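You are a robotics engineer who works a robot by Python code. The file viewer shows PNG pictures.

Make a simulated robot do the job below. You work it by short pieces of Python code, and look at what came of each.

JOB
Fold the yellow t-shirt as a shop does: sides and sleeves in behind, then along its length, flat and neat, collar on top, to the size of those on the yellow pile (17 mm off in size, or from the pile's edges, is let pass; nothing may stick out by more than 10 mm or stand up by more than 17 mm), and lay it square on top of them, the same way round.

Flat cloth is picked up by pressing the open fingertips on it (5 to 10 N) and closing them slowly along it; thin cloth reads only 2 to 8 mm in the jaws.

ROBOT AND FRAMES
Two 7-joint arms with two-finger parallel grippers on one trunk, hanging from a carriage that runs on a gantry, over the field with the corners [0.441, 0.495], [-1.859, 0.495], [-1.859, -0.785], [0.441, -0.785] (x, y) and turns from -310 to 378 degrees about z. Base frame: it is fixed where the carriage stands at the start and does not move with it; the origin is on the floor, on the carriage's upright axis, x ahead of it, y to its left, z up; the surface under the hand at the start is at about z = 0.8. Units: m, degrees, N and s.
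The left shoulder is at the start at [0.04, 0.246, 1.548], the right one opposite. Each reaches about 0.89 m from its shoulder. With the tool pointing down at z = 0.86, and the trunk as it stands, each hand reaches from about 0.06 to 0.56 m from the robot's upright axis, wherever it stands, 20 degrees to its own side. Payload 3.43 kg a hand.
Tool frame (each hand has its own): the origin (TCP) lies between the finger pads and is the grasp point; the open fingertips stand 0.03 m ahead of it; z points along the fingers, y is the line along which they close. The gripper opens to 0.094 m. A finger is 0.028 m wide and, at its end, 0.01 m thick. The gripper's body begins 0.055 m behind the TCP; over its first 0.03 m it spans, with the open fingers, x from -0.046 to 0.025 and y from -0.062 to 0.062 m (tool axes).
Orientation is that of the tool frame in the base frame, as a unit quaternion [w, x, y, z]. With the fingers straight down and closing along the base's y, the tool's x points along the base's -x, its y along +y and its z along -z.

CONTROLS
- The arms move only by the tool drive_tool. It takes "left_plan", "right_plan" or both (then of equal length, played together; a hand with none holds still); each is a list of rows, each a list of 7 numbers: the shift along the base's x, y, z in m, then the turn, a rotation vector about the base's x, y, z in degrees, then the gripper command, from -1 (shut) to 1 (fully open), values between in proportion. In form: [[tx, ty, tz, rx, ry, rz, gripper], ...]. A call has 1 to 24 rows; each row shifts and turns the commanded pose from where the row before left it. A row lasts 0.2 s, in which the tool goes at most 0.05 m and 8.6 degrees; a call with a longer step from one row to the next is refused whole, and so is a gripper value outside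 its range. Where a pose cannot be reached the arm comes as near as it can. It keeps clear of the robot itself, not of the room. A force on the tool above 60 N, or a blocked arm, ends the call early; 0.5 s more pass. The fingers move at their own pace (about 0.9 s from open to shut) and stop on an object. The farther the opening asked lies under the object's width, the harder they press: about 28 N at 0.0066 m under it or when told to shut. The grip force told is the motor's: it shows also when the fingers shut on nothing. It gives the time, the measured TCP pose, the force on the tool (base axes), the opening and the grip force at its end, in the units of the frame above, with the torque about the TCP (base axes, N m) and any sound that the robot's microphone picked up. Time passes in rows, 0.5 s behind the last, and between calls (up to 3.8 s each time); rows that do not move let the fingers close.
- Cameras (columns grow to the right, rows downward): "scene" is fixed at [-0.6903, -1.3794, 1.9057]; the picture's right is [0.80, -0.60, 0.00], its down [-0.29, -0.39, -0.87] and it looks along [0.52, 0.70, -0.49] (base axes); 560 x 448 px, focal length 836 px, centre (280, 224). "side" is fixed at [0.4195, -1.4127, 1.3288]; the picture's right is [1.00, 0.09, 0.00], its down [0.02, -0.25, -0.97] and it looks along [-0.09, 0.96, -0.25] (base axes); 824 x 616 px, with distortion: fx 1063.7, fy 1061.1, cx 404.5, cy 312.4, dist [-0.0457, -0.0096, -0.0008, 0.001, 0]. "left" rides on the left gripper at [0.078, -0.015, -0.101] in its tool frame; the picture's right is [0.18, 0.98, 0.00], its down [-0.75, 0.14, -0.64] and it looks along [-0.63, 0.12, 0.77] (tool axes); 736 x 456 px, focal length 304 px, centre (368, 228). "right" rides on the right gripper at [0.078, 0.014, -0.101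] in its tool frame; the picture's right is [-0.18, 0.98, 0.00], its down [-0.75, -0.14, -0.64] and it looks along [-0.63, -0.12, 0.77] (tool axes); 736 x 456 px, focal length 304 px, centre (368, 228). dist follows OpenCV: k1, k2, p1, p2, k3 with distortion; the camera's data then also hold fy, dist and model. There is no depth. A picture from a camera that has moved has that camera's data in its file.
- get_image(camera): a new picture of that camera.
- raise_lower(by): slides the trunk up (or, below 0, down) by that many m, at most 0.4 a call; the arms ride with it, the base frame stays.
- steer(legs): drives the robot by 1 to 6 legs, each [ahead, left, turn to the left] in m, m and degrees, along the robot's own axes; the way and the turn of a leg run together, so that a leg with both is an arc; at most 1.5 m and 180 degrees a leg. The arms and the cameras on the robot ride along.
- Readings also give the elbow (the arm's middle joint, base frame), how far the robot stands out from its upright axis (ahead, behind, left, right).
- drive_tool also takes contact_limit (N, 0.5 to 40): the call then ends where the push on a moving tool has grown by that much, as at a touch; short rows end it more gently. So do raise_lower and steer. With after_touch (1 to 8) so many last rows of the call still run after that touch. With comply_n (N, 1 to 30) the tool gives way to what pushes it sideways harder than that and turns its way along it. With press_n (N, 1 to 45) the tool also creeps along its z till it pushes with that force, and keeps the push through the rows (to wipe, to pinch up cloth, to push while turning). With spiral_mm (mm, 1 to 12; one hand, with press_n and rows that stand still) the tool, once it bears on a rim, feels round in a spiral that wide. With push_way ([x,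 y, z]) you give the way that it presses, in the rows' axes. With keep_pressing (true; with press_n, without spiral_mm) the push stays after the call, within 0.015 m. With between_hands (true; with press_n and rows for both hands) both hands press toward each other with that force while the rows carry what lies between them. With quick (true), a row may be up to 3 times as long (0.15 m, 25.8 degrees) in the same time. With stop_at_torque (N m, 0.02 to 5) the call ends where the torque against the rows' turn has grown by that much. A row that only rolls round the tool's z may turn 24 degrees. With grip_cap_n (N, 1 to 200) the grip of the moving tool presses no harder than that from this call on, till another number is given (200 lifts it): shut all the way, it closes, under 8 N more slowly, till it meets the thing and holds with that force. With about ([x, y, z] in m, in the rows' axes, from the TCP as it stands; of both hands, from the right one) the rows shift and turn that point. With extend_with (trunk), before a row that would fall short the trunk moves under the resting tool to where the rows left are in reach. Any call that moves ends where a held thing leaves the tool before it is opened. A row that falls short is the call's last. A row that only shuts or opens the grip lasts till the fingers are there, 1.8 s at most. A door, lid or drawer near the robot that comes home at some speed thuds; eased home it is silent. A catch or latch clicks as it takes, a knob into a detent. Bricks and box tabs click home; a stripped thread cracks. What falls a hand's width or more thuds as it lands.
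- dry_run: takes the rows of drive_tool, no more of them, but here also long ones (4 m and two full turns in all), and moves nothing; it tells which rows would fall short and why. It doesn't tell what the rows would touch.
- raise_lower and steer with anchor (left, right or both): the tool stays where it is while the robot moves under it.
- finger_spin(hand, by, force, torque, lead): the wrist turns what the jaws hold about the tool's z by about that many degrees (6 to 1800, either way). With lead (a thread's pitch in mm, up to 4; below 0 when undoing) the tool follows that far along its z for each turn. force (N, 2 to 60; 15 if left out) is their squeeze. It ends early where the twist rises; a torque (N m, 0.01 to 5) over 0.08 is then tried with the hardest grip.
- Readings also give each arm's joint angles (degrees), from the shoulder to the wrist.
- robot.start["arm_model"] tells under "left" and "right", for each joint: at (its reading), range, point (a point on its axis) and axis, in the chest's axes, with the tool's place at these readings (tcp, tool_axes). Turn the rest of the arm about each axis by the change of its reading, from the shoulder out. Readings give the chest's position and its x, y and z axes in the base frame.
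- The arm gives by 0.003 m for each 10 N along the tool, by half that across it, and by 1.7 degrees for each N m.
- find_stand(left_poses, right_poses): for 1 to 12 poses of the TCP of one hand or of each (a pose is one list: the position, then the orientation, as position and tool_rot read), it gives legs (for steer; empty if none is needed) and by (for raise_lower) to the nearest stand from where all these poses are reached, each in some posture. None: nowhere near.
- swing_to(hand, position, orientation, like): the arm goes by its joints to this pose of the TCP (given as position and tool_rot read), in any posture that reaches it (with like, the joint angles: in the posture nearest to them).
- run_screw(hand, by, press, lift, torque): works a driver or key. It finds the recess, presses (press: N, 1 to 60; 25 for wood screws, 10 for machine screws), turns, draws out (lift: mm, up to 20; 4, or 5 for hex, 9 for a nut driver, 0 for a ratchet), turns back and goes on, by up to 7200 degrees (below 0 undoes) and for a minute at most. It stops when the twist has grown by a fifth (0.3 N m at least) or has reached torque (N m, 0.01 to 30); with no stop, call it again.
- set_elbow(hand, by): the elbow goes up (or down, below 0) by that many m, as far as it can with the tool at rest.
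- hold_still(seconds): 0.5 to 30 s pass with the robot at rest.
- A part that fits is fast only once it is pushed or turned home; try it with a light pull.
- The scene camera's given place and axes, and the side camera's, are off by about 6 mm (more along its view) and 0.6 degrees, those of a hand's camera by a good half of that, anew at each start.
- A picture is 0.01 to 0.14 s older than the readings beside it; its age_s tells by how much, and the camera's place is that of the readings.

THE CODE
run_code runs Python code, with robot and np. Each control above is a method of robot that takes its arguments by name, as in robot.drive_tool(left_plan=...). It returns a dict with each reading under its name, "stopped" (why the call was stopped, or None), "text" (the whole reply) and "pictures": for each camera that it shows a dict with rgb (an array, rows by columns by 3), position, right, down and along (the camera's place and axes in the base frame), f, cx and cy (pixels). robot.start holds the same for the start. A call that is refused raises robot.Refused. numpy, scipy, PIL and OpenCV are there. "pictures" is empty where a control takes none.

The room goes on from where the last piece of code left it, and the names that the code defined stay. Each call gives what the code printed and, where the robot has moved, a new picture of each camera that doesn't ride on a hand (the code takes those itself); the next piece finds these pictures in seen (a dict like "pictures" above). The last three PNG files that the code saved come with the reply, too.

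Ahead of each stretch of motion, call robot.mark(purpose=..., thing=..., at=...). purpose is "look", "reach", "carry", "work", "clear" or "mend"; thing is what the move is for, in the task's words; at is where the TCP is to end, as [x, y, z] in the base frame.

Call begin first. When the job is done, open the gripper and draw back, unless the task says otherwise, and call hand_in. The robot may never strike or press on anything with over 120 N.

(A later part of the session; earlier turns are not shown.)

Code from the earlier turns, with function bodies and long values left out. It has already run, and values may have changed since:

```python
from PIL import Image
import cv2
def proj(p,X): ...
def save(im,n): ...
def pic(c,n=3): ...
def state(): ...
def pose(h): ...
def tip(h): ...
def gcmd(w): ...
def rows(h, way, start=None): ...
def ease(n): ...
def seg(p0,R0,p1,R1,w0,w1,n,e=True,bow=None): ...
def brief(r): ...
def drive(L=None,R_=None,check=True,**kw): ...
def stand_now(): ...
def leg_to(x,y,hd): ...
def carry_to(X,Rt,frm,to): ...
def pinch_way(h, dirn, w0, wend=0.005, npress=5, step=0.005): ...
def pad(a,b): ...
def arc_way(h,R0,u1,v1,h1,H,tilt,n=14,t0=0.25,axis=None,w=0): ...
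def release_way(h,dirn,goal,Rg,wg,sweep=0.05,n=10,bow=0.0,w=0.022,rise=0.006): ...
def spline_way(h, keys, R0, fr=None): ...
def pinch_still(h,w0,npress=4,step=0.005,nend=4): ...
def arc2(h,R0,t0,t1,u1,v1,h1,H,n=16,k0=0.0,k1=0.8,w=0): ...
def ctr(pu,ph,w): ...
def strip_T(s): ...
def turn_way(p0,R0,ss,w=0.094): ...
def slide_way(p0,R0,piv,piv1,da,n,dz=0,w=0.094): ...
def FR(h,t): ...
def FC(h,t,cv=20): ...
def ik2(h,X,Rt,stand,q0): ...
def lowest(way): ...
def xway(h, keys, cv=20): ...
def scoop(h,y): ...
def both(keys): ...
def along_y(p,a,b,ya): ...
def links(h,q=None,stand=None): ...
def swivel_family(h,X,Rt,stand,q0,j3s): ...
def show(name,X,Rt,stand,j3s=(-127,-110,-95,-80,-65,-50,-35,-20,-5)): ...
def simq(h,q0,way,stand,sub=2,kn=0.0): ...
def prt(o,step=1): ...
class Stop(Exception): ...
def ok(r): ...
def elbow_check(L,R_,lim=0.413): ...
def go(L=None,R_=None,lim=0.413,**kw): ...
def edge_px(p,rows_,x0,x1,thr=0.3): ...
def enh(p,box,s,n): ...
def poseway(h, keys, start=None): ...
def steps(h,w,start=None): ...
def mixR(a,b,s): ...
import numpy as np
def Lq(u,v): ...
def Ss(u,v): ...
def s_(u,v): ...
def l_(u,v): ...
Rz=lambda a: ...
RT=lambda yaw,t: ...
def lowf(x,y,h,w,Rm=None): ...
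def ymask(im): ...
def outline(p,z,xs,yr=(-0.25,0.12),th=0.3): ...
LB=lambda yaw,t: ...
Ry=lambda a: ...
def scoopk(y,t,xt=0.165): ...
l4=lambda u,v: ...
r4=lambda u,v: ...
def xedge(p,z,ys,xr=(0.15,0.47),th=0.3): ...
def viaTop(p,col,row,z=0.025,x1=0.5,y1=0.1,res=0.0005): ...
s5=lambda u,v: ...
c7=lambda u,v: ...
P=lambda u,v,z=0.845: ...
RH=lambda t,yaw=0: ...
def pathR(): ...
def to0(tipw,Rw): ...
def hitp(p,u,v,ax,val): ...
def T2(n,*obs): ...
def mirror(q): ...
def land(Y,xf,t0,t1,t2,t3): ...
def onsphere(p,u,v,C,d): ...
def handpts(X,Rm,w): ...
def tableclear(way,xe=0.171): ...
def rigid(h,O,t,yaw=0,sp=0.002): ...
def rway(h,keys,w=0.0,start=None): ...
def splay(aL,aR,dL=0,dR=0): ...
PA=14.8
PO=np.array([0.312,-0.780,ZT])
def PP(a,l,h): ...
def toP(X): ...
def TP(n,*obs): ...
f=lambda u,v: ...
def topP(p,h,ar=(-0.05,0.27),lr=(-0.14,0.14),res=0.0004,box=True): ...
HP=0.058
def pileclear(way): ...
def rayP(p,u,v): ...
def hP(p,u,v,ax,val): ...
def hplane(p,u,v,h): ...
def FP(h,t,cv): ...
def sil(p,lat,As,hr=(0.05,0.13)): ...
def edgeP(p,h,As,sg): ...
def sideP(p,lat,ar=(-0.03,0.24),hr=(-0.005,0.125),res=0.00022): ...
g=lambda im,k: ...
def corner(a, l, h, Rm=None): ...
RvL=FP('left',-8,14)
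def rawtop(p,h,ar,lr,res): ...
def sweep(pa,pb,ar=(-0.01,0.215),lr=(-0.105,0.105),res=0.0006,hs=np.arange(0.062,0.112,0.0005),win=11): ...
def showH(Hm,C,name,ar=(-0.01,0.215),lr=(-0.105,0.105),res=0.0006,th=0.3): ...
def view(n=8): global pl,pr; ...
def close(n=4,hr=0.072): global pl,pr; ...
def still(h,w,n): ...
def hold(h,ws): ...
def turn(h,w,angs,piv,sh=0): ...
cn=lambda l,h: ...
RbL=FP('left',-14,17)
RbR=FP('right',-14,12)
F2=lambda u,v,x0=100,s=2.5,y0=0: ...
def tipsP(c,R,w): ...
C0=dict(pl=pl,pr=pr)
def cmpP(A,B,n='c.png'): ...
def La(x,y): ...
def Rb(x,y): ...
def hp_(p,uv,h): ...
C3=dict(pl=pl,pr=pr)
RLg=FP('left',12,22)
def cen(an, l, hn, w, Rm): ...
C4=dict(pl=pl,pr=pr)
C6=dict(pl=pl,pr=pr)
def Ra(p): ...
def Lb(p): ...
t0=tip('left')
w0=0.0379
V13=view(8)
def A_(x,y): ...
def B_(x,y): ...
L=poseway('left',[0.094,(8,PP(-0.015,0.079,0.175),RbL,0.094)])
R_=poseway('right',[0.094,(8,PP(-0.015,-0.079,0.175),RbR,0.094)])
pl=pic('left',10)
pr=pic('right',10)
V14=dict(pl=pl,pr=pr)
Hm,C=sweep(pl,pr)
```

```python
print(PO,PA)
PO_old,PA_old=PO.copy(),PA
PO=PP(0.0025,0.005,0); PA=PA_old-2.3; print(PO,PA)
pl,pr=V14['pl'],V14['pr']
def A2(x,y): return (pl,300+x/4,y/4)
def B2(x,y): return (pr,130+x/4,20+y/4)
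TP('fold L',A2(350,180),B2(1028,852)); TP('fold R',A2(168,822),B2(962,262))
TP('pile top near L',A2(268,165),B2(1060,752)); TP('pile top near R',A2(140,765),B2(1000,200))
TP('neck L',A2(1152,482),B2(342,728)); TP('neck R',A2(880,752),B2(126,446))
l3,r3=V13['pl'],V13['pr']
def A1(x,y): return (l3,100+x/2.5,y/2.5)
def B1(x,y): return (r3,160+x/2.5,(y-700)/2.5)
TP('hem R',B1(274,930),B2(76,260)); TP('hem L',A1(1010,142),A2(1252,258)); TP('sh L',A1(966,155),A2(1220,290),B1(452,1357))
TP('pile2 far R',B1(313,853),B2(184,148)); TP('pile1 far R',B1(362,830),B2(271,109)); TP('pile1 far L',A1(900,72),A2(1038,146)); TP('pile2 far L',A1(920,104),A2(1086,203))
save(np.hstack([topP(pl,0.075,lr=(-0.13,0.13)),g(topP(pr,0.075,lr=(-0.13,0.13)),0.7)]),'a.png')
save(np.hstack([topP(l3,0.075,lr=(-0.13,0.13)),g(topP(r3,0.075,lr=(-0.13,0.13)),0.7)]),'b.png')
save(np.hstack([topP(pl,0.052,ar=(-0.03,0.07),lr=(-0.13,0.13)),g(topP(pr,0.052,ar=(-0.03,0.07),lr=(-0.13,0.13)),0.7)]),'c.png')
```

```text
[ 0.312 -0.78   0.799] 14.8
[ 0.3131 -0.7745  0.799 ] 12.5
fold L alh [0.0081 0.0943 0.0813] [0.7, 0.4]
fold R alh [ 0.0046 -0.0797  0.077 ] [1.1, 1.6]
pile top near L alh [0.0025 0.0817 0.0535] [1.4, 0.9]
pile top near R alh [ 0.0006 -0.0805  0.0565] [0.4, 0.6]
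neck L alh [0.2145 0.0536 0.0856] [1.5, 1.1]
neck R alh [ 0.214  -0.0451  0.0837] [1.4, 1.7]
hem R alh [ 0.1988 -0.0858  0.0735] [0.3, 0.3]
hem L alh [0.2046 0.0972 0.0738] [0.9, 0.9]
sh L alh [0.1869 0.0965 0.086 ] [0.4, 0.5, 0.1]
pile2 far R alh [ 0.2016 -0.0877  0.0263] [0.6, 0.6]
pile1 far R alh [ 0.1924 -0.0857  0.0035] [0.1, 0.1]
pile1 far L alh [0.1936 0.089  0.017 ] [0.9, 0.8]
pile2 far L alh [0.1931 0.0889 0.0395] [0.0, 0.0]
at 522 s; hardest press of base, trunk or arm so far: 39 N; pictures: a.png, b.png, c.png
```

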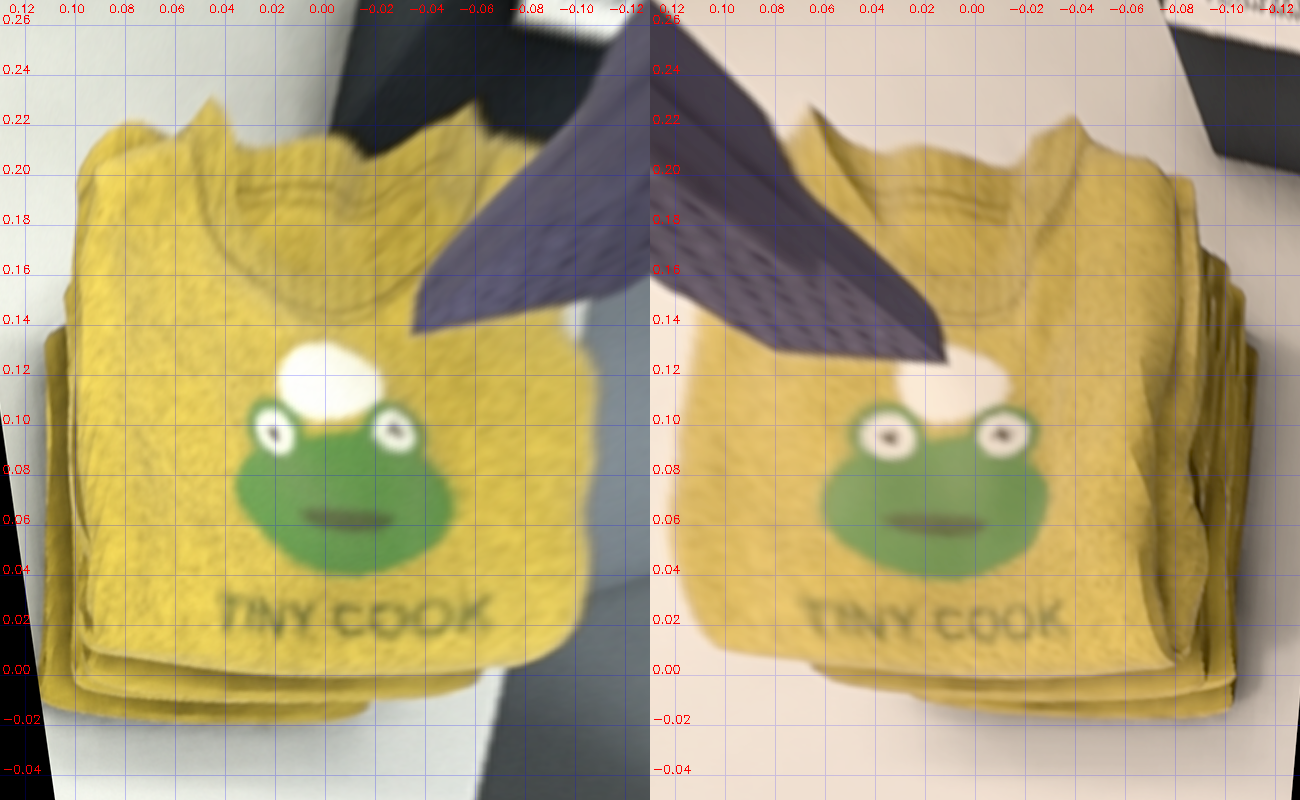

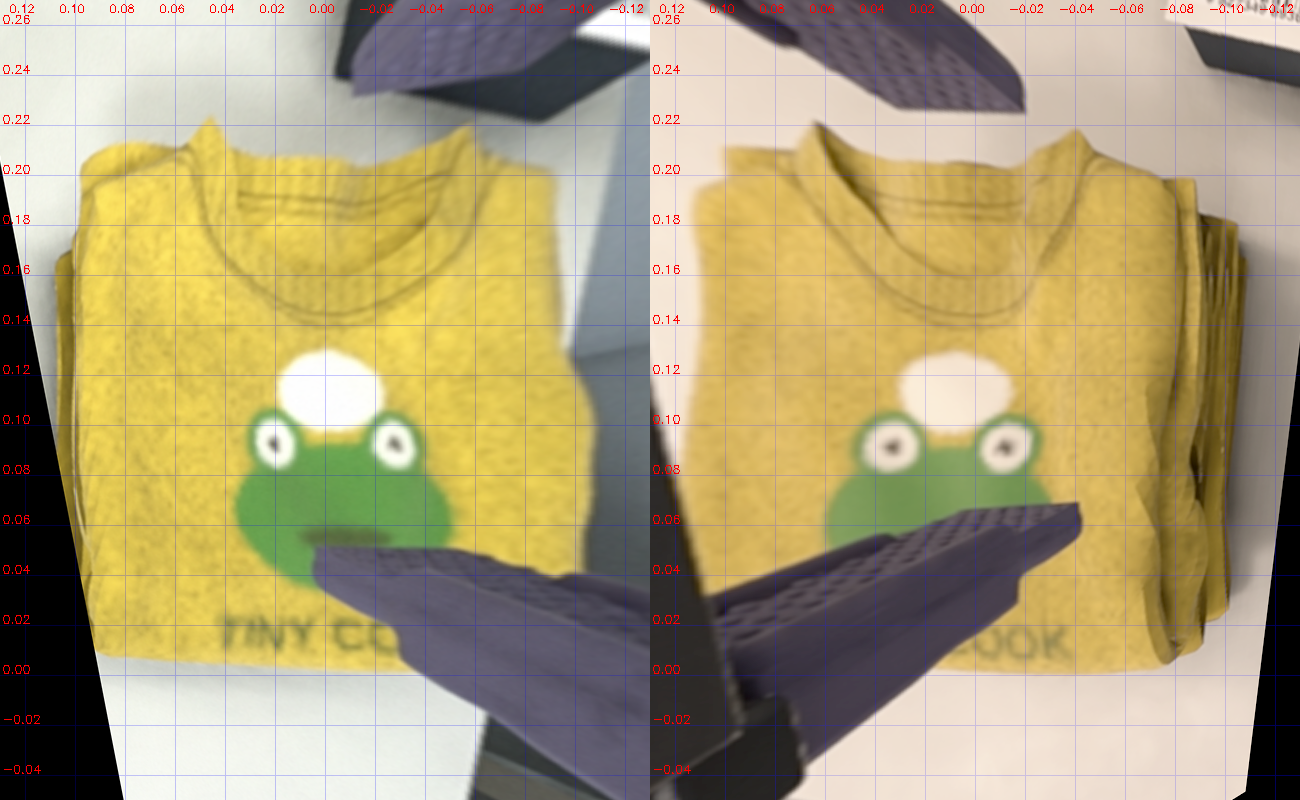

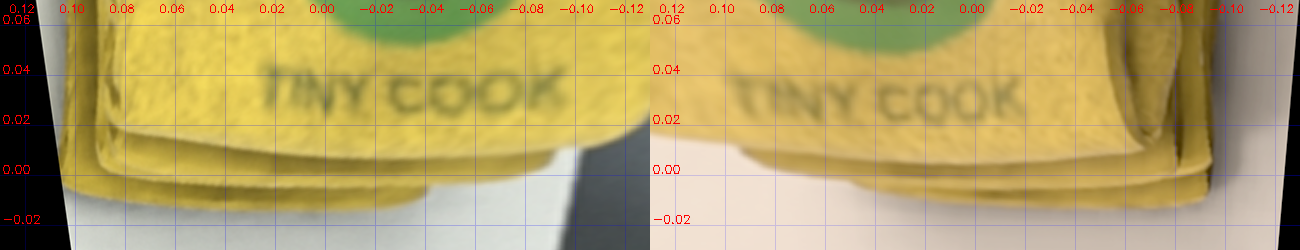

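```python
from scipy.ndimage import gaussian_filter as gf
def ncc_h(views,ar,lr,hs,res=0.0008,win=7):
    As=np.arange(ar[1],ar[0],-res); Ls=np.arange(lr[1],lr[0],-res); L_,A_=np.meshgrid(Ls,As); sc=[]
    gs=[]
    for p in views:
        G=np.log(p['rgb'].astype(np.float32).sum(2)+10); gs.append((gf(G,0.6)-gf(G,2.5)).astype(np.float32))
    for h in hs:
        W=PO+np.stack([A_,L_,np.full_like(A_,h)],-1)@Rz(PA).T; I=[]
        for p,G in zip(views,gs):
            uv=proj(p,W).astype(np.float32); x=cv2.remap(G,uv[...,0],uv[...,1],cv2.INTER_CUBIC); x=np.clip(x,-0.03,0.03); I.append(x/np.sqrt(gf(x*x,win)+1e-7))
        s=0;n=0
        for i in range(len(I)):
            for j in range(i): s=s+gf(I[i]*I[j],win); n+=1
        sc.append(s/n)
    sc=np.array(sc); return As,Ls,hs[sc.argmax(0)],sc.max(0)
hs=np.arange(0.070,0.106,0.0005)
for name,vs in (('R13+R14',[r3,pr]),('L13+R13',[l3,r3]),('L14+R14',[pl,pr]),('L13+L14',[l3,pl])):
    As,Ls,Hh,Cc=ncc_h(vs,(0,0.2),(-0.09,0.1),hs); print(name)
    ls=(0.085,0.07,0.05,0.0,-0.04,-0.05,-0.06,-0.07,-0.077)
    print('      ',ls)
    for a in np.arange(0.18,0.01,-0.02):
        i=np.abs(As-a).argmin(); print(f'{a:.2f}',' '.join((f'{Hh[i,np.abs(Ls-l).argmin()]*1000:6.1f}' if Cc[i,np.abs(Ls-l).argmin()]>0.45 else '     -') for l in ls))
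```

```text
R13+R14
       (0.085, 0.07, 0.05, 0.0, -0.04, -0.05, -0.06, -0.07, -0.077)
0.18      -   88.5   79.0   75.5   86.5   85.5   85.0   84.5      -
0.16      -      -      -      -   85.5   84.5   85.0   84.5   84.0
0.14      -      -      -   76.0   82.0   84.0   85.5   85.5   84.0
0.12   96.5   82.0      -   76.5      -      -      -   88.5   86.5
0.10   95.0  103.5   84.0   82.0      -   87.5   90.0   91.5   88.5
0.08   85.5   85.5   84.5      -   85.0      -      -   93.5   93.0
0.06      -   87.0   87.0      -      -      -      -   93.0   92.0
0.04   96.5  105.5      -      -   87.5      -      -   93.0   92.5
0.02      -  103.0      -      -   87.0   88.5   89.0   79.0   83.0
L13+R13
       (0.085, 0.07, 0.05, 0.0, -0.04, -0.05, -0.06, -0.07, -0.077)
0.18      -      -      -   80.0   87.5   87.5      -      -      -
0.16      -   81.0   80.0      -   87.0      -   86.5      -      -
0.14      -   82.0   82.5   77.5      -      -   87.0      -      -
0.12      -      -   85.0   79.5      -      -      -      -      -
0.10      -   87.0      -   83.0      -      -      -      -   94.5
0.08      -   87.5   87.0      -      -      -      -      -      -
0.06      -      -   88.5      -      -      -      -      -      -
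0.04      -      -      -      -      -      -      -      -      -
0.02      -      -      -      -      -      -      -      -      -
L14+R14
       (0.085, 0.07, 0.05, 0.0, -0.04, -0.05, -0.06, -0.07, -0.077)
0.18      -      -      -      -   87.5   87.0      -      -      -
0.16      -      -      -      -   92.0      -      -      -      -
0.14      -      -   98.0      -      -  103.0      -      -      -
0.12      -      -      -   80.0      -      -      -      -      -
0.10      -   87.0      -   83.0      -      -      -      -   94.5
0.08      -   88.0      -  102.5      -      -      -      -      -
0.06      -      -   89.0   85.5   87.0  100.5      -      -      -
0.04      -   91.5   90.5   85.5      -      -      -      -      -
0.02      -      -   88.0   85.0   89.5   90.0      -      -      -
L13+L14
       (0.085, 0.07, 0.05, 0.0, -0.04, -0.05, -0.06, -0.07, -0.077)
0.18   88.0      -   78.5      -   89.5   88.0      -      -      -
0.16      -   81.0   79.5   76.0      -      -      -      -      -
0.14      -   82.0   82.0   77.5      -      -      -      -      -
0.12   85.5   84.5   84.5   79.0   81.0      -      -      -   96.0
0.10   87.0   86.0   86.0   81.5   83.5   88.0   90.5   98.5   95.5
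0.08      -   86.5   86.5      -   83.0   88.0  105.5  100.0   95.0
0.06      -      -   87.5   84.0   84.5   75.5  105.5  100.0   94.0
0.04   92.5   89.5   89.5      -      -      -      -      -      -
0.02      -   86.0   87.0   83.0      -      -      -      -      -
at 522 s; hardest press of base, trunk or arm so far: 39 N; pictures: none, as the robot has not moved
```

```python
def cr(p,box,s,gam=0.5):
    return np.array(Image.fromarray(g(p['rgb'],gam)).crop(box).resize(((box[2]-box[0])*s,(box[3]-box[1])*s),Image.BICUBIC))
b1=(255,30,345,110); b2=(140,30,230,110); b3=(245,70,335,150); b4=(245,40,335,120)
save(np.vstack([np.hstack([cr(r3,b1,8),cr(pr,b2,8)]),np.hstack([cr(C0['pr'],b3,8),cr(C3['pr'],b4,8)])]),'a.png')
b5=(380,40,470,170); 
save(np.hstack([cr(C3['pl'],b5,8,0.7),cr(C4['pl'],(380,80,470,210),8,0.7)]),'b.png')
b6=(510,30,640,110)
save(np.vstack([cr(pl,(340,0,470,70),10,0.8),cr(pr,(330,35,420,105),10,0.6).repeat(1,0)[:,:900].copy() if False else np.pad(cr(pr,(330,35,420,105),10,0.6),((0,0),(0,400),(0,0)))]),'c.png')
```

```text
at 522 s; hardest press of base, trunk or arm so far: 39 N; pictures: a.png, b.png, c.png
```

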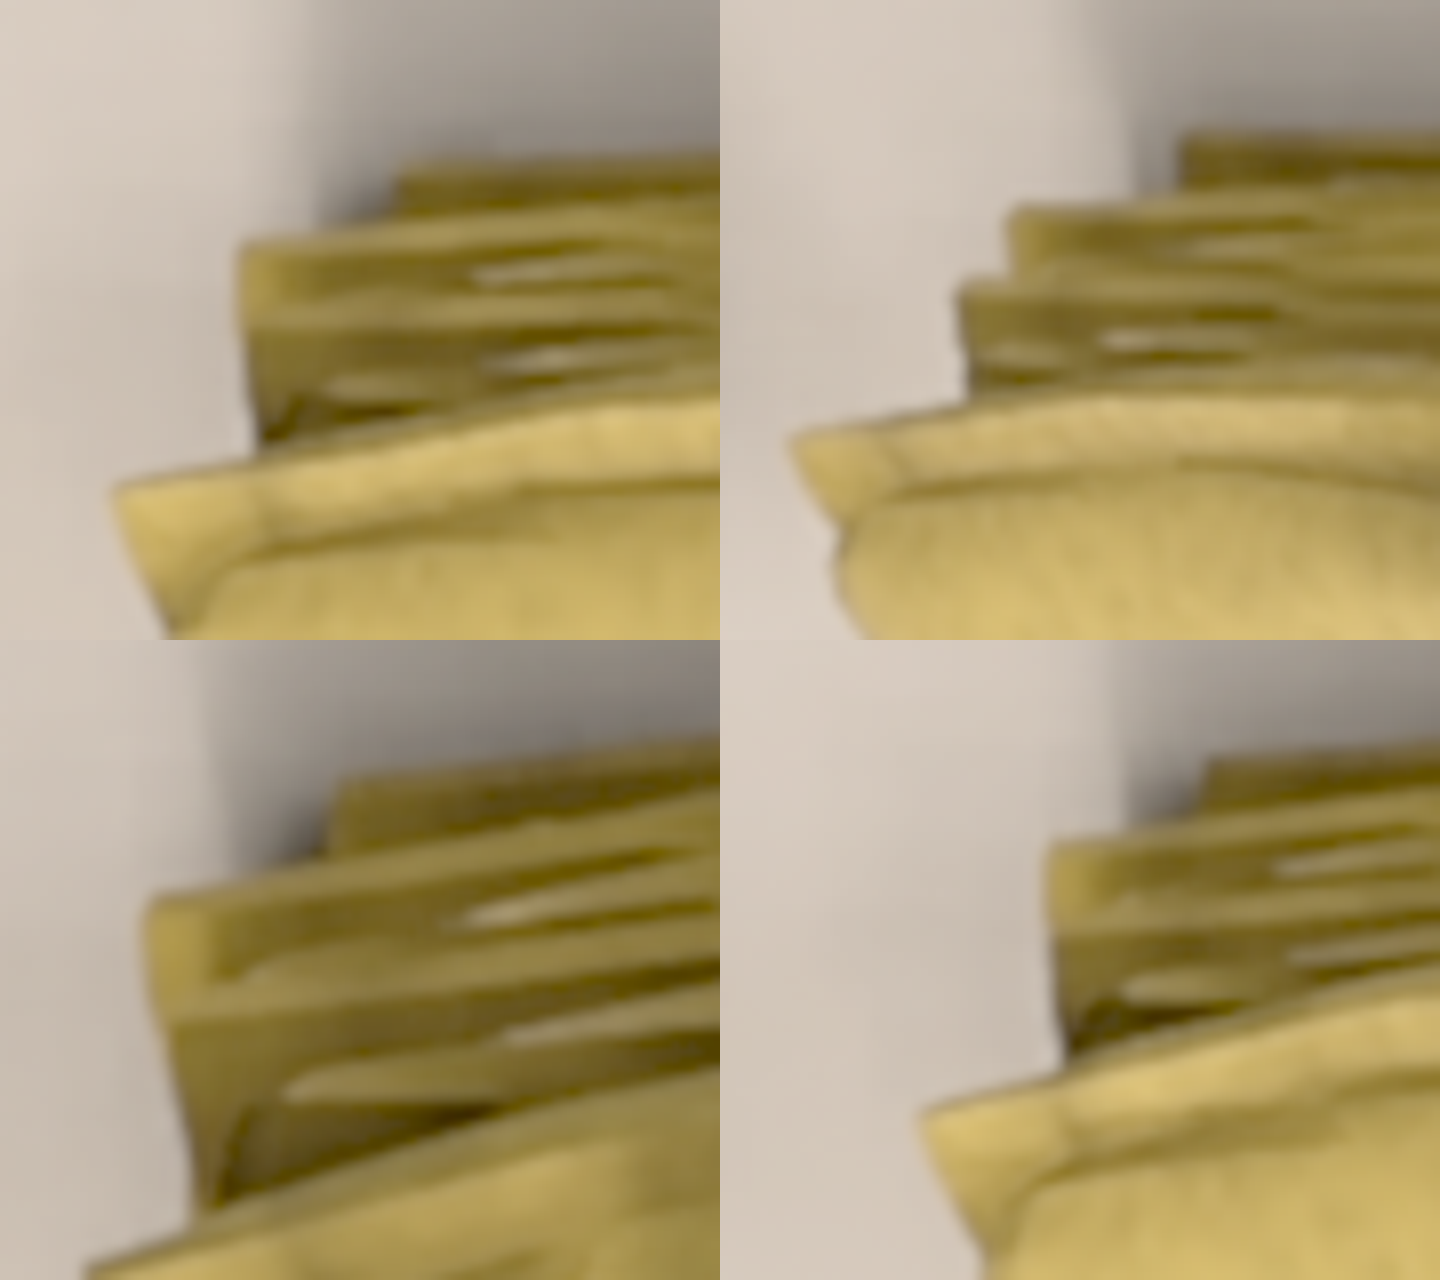

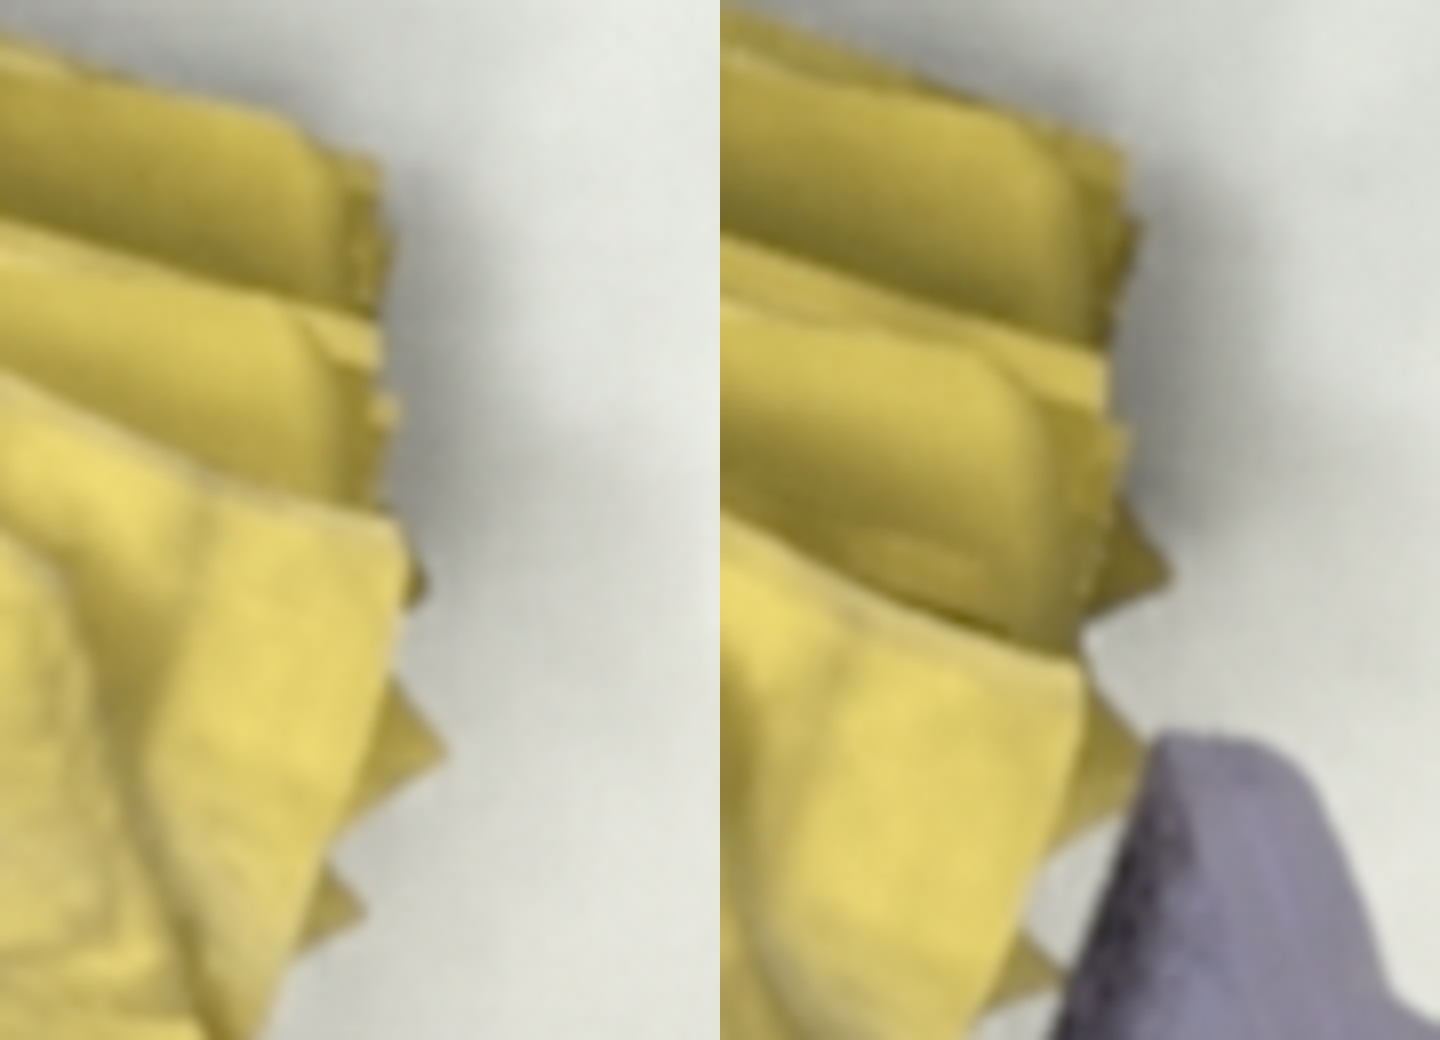

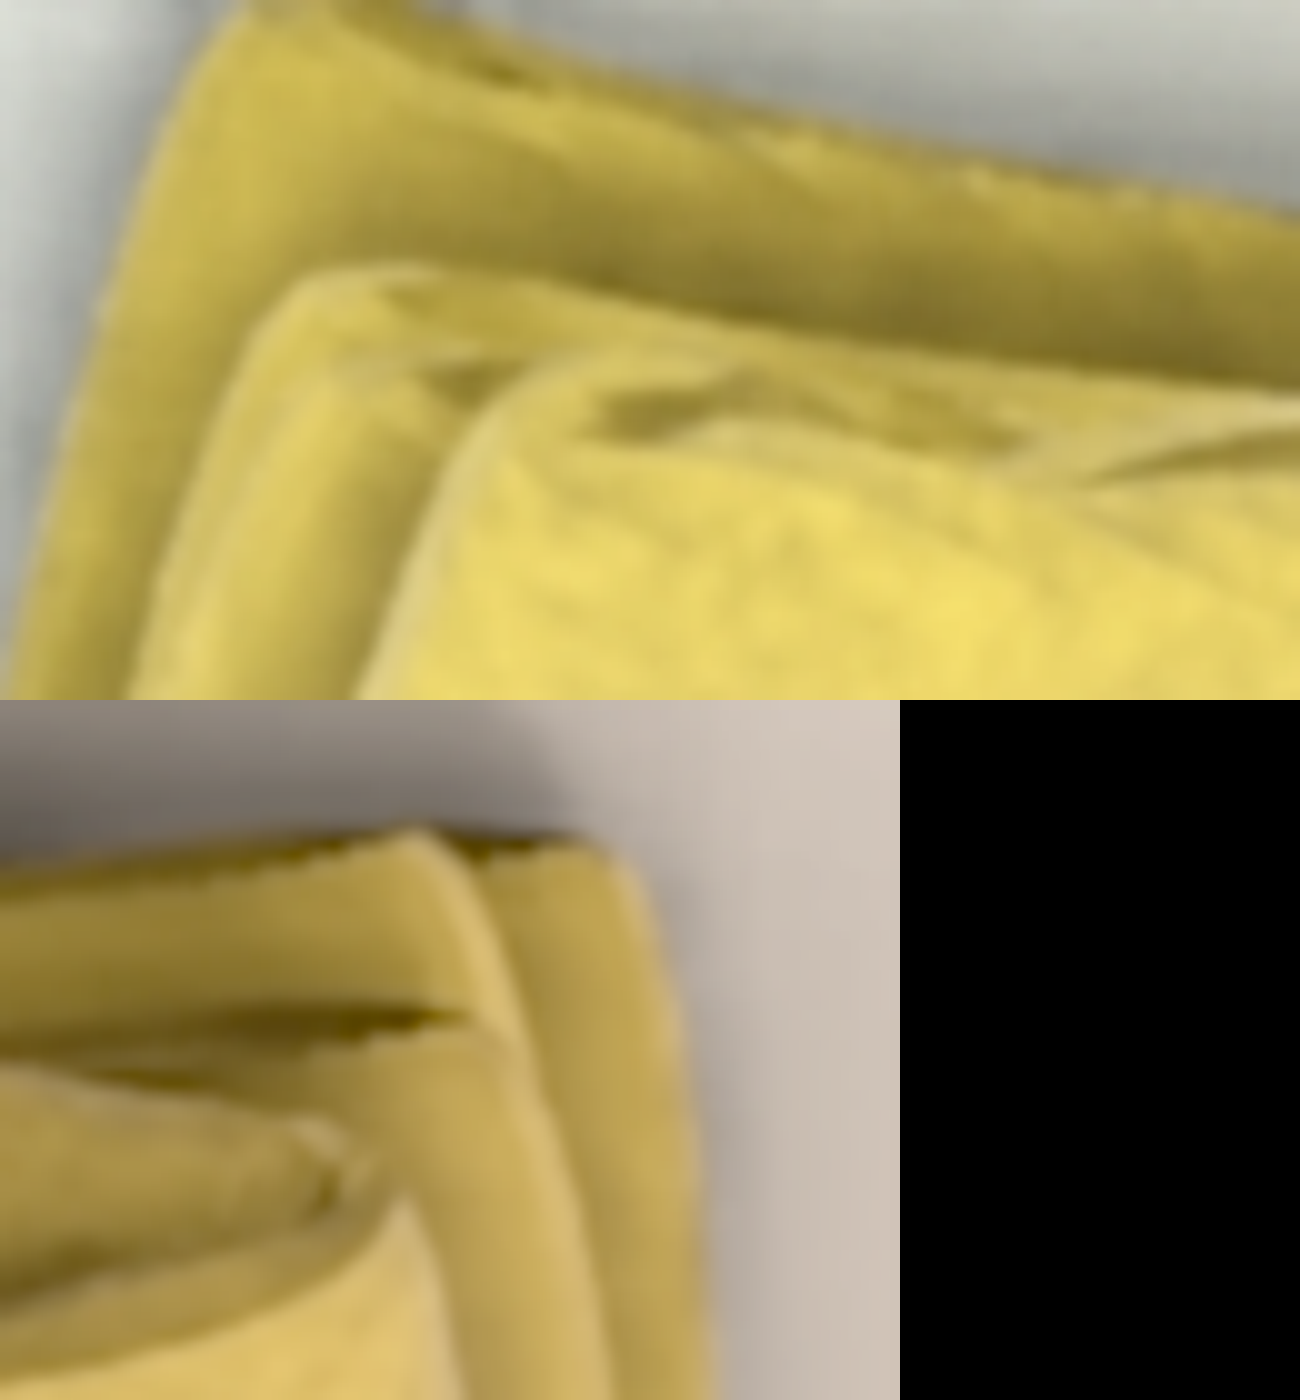

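```python
def Q(p,b,x,y,ox=0,oy=0): return (p,b[0]+(x-ox)/8-0.5,b[1]+(y-oy)/8-0.5)
for n,a,b in (('p1',(398,170),(1182,138)),('p2',(240,245),(1012,208)),('p3',(248,318),(958,285)),('mine',(112,487),(790,440))):
    TP(n+' new',Q(r3,b1,*a),Q(pr,b2,*b,720))
for n,a,b in (('p1',(340,782),(1210,765)),('p2',(148,902),(1048,848)),('p3',(165,1012),(1058,925))):
    TP(n+' old',Q(C0['pr'],b3,*a,0,640),Q(C3['pr'],b4,*b,720,640))
b7=(380,80,470,210)
for n,a,b in (('neck1',(430,590),(1175,577)),('neck2',(450,752),(1152,752)),('neck3',(368,912),(1075,975))):
    TP(n,Q(C3['pl'],b5,*a),Q(C4['pl'],b7,*b,720))
print(HP)
```

```text
p1 new alh [ 0.1925 -0.0864  0.0036] [0.4, 0.4]
p2 new alh [ 0.2029 -0.0879  0.024 ] [0.4, 0.4]
p3 new alh [ 0.195  -0.0888  0.0452] [0.4, 0.4]
mine new alh [ 0.1991 -0.0866  0.0735] [0.9, 0.8]
p1 old alh [ 0.1896 -0.0864  0.011 ] [0.8, 0.6]
p2 old alh [ 0.1973 -0.0896  0.0378] [0.7, 0.5]
p3 old alh [ 0.1988 -0.0826  0.0383] [0.1, 0.0]
neck1 alh [0.2139 0.0524 0.0065] [0.6, 0.7]
neck2 alh [0.2177 0.0484 0.0221] [2.6, 3.0]
neck3 alh [0.2131 0.0515 0.0485] [0.5, 0.6]
0.058
at 522 s; hardest press of base, trunk or arm so far: 39 N; pictures: none, as the robot has not moved
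```

```python
def strip(p,h,lr,gam=1.0):
    return g(topP(p,h,ar=(-0.01,0.22),lr=lr,res=0.0002),gam)
save(np.hstack([strip(l3,0.074,(0.075,0.125)),strip(pl,0.074,(0.075,0.125)),strip(C6['pl'],0.074,(0.075,0.125)),strip(r3,0.070,(-0.11,-0.06),0.7),strip(pr,0.070,(-0.11,-0.06),0.7),strip(C6['pr'],0.070,(-0.11,-0.06),0.7)]),'a.png')
for p in (l3,pl,C6['pl'],r3,pr): print(toP(p['position']).round(3))
```

```text
[0.072 0.171 0.273]
[-0.063  0.186  0.271]
[0.181 0.197 0.163]
[ 0.096 -0.167  0.267]
[-0.053 -0.19   0.282]
at 522 s; hardest press of base, trunk or arm so far: 39 N; pictures: a.png
```

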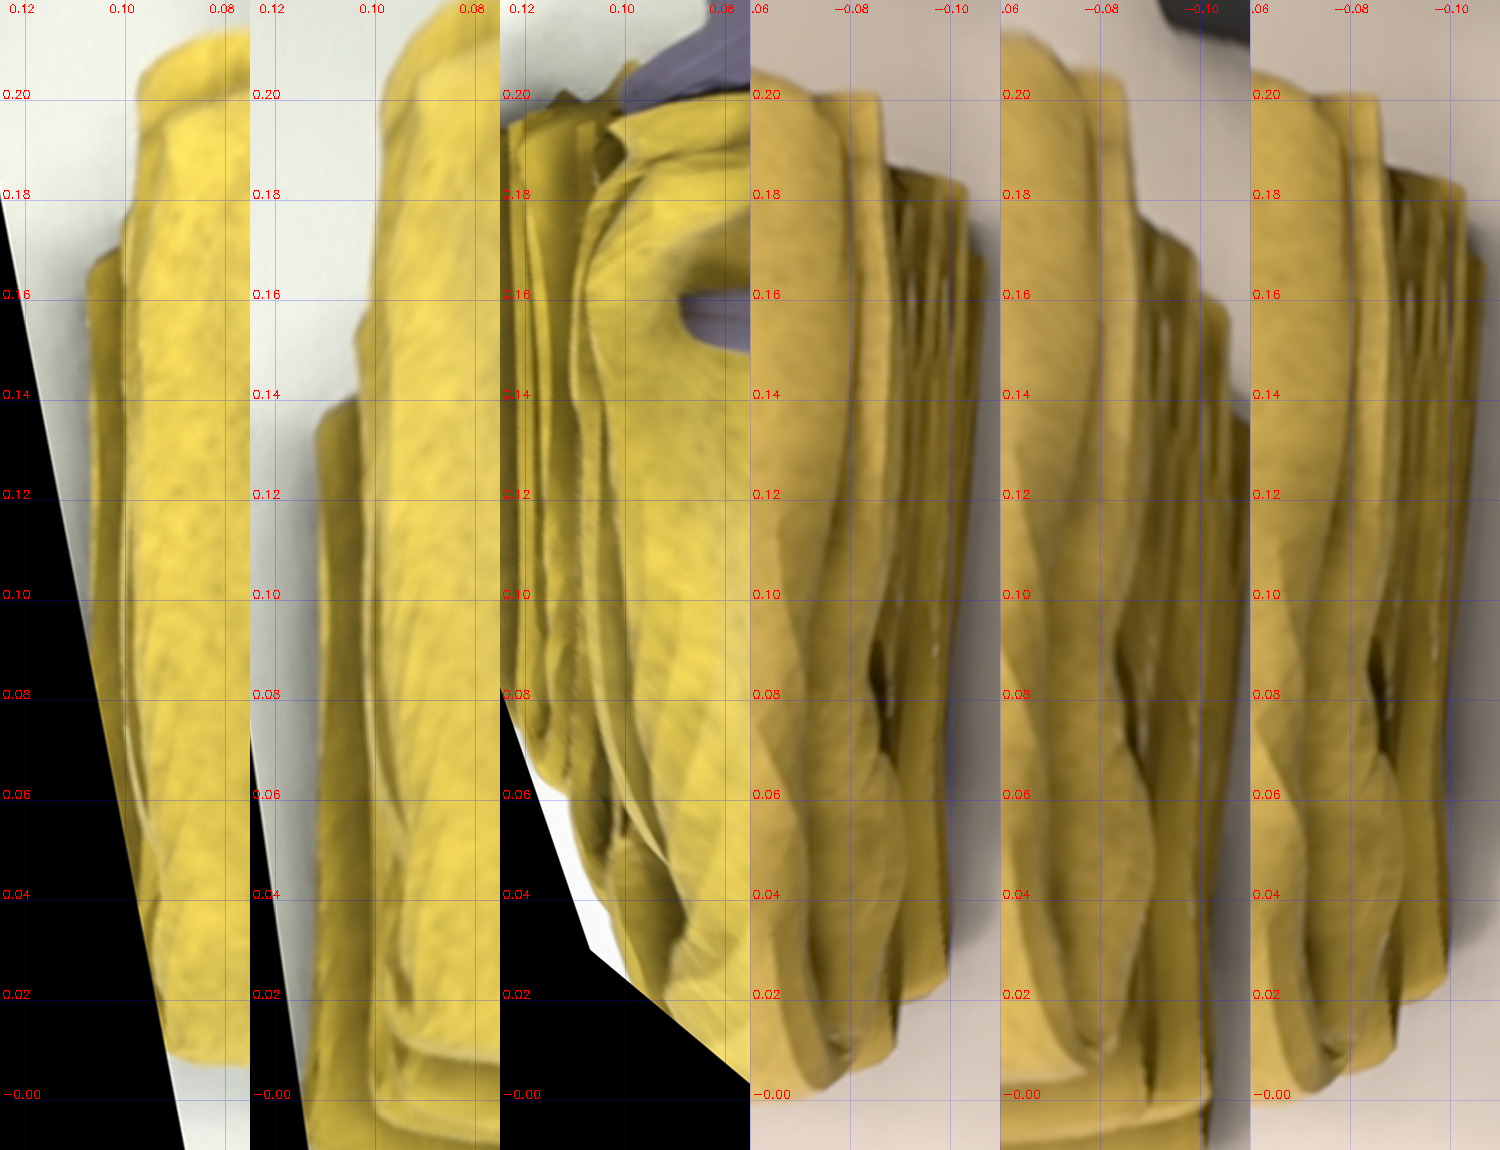

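Request:
hand_in()

```text
Handed in.
```

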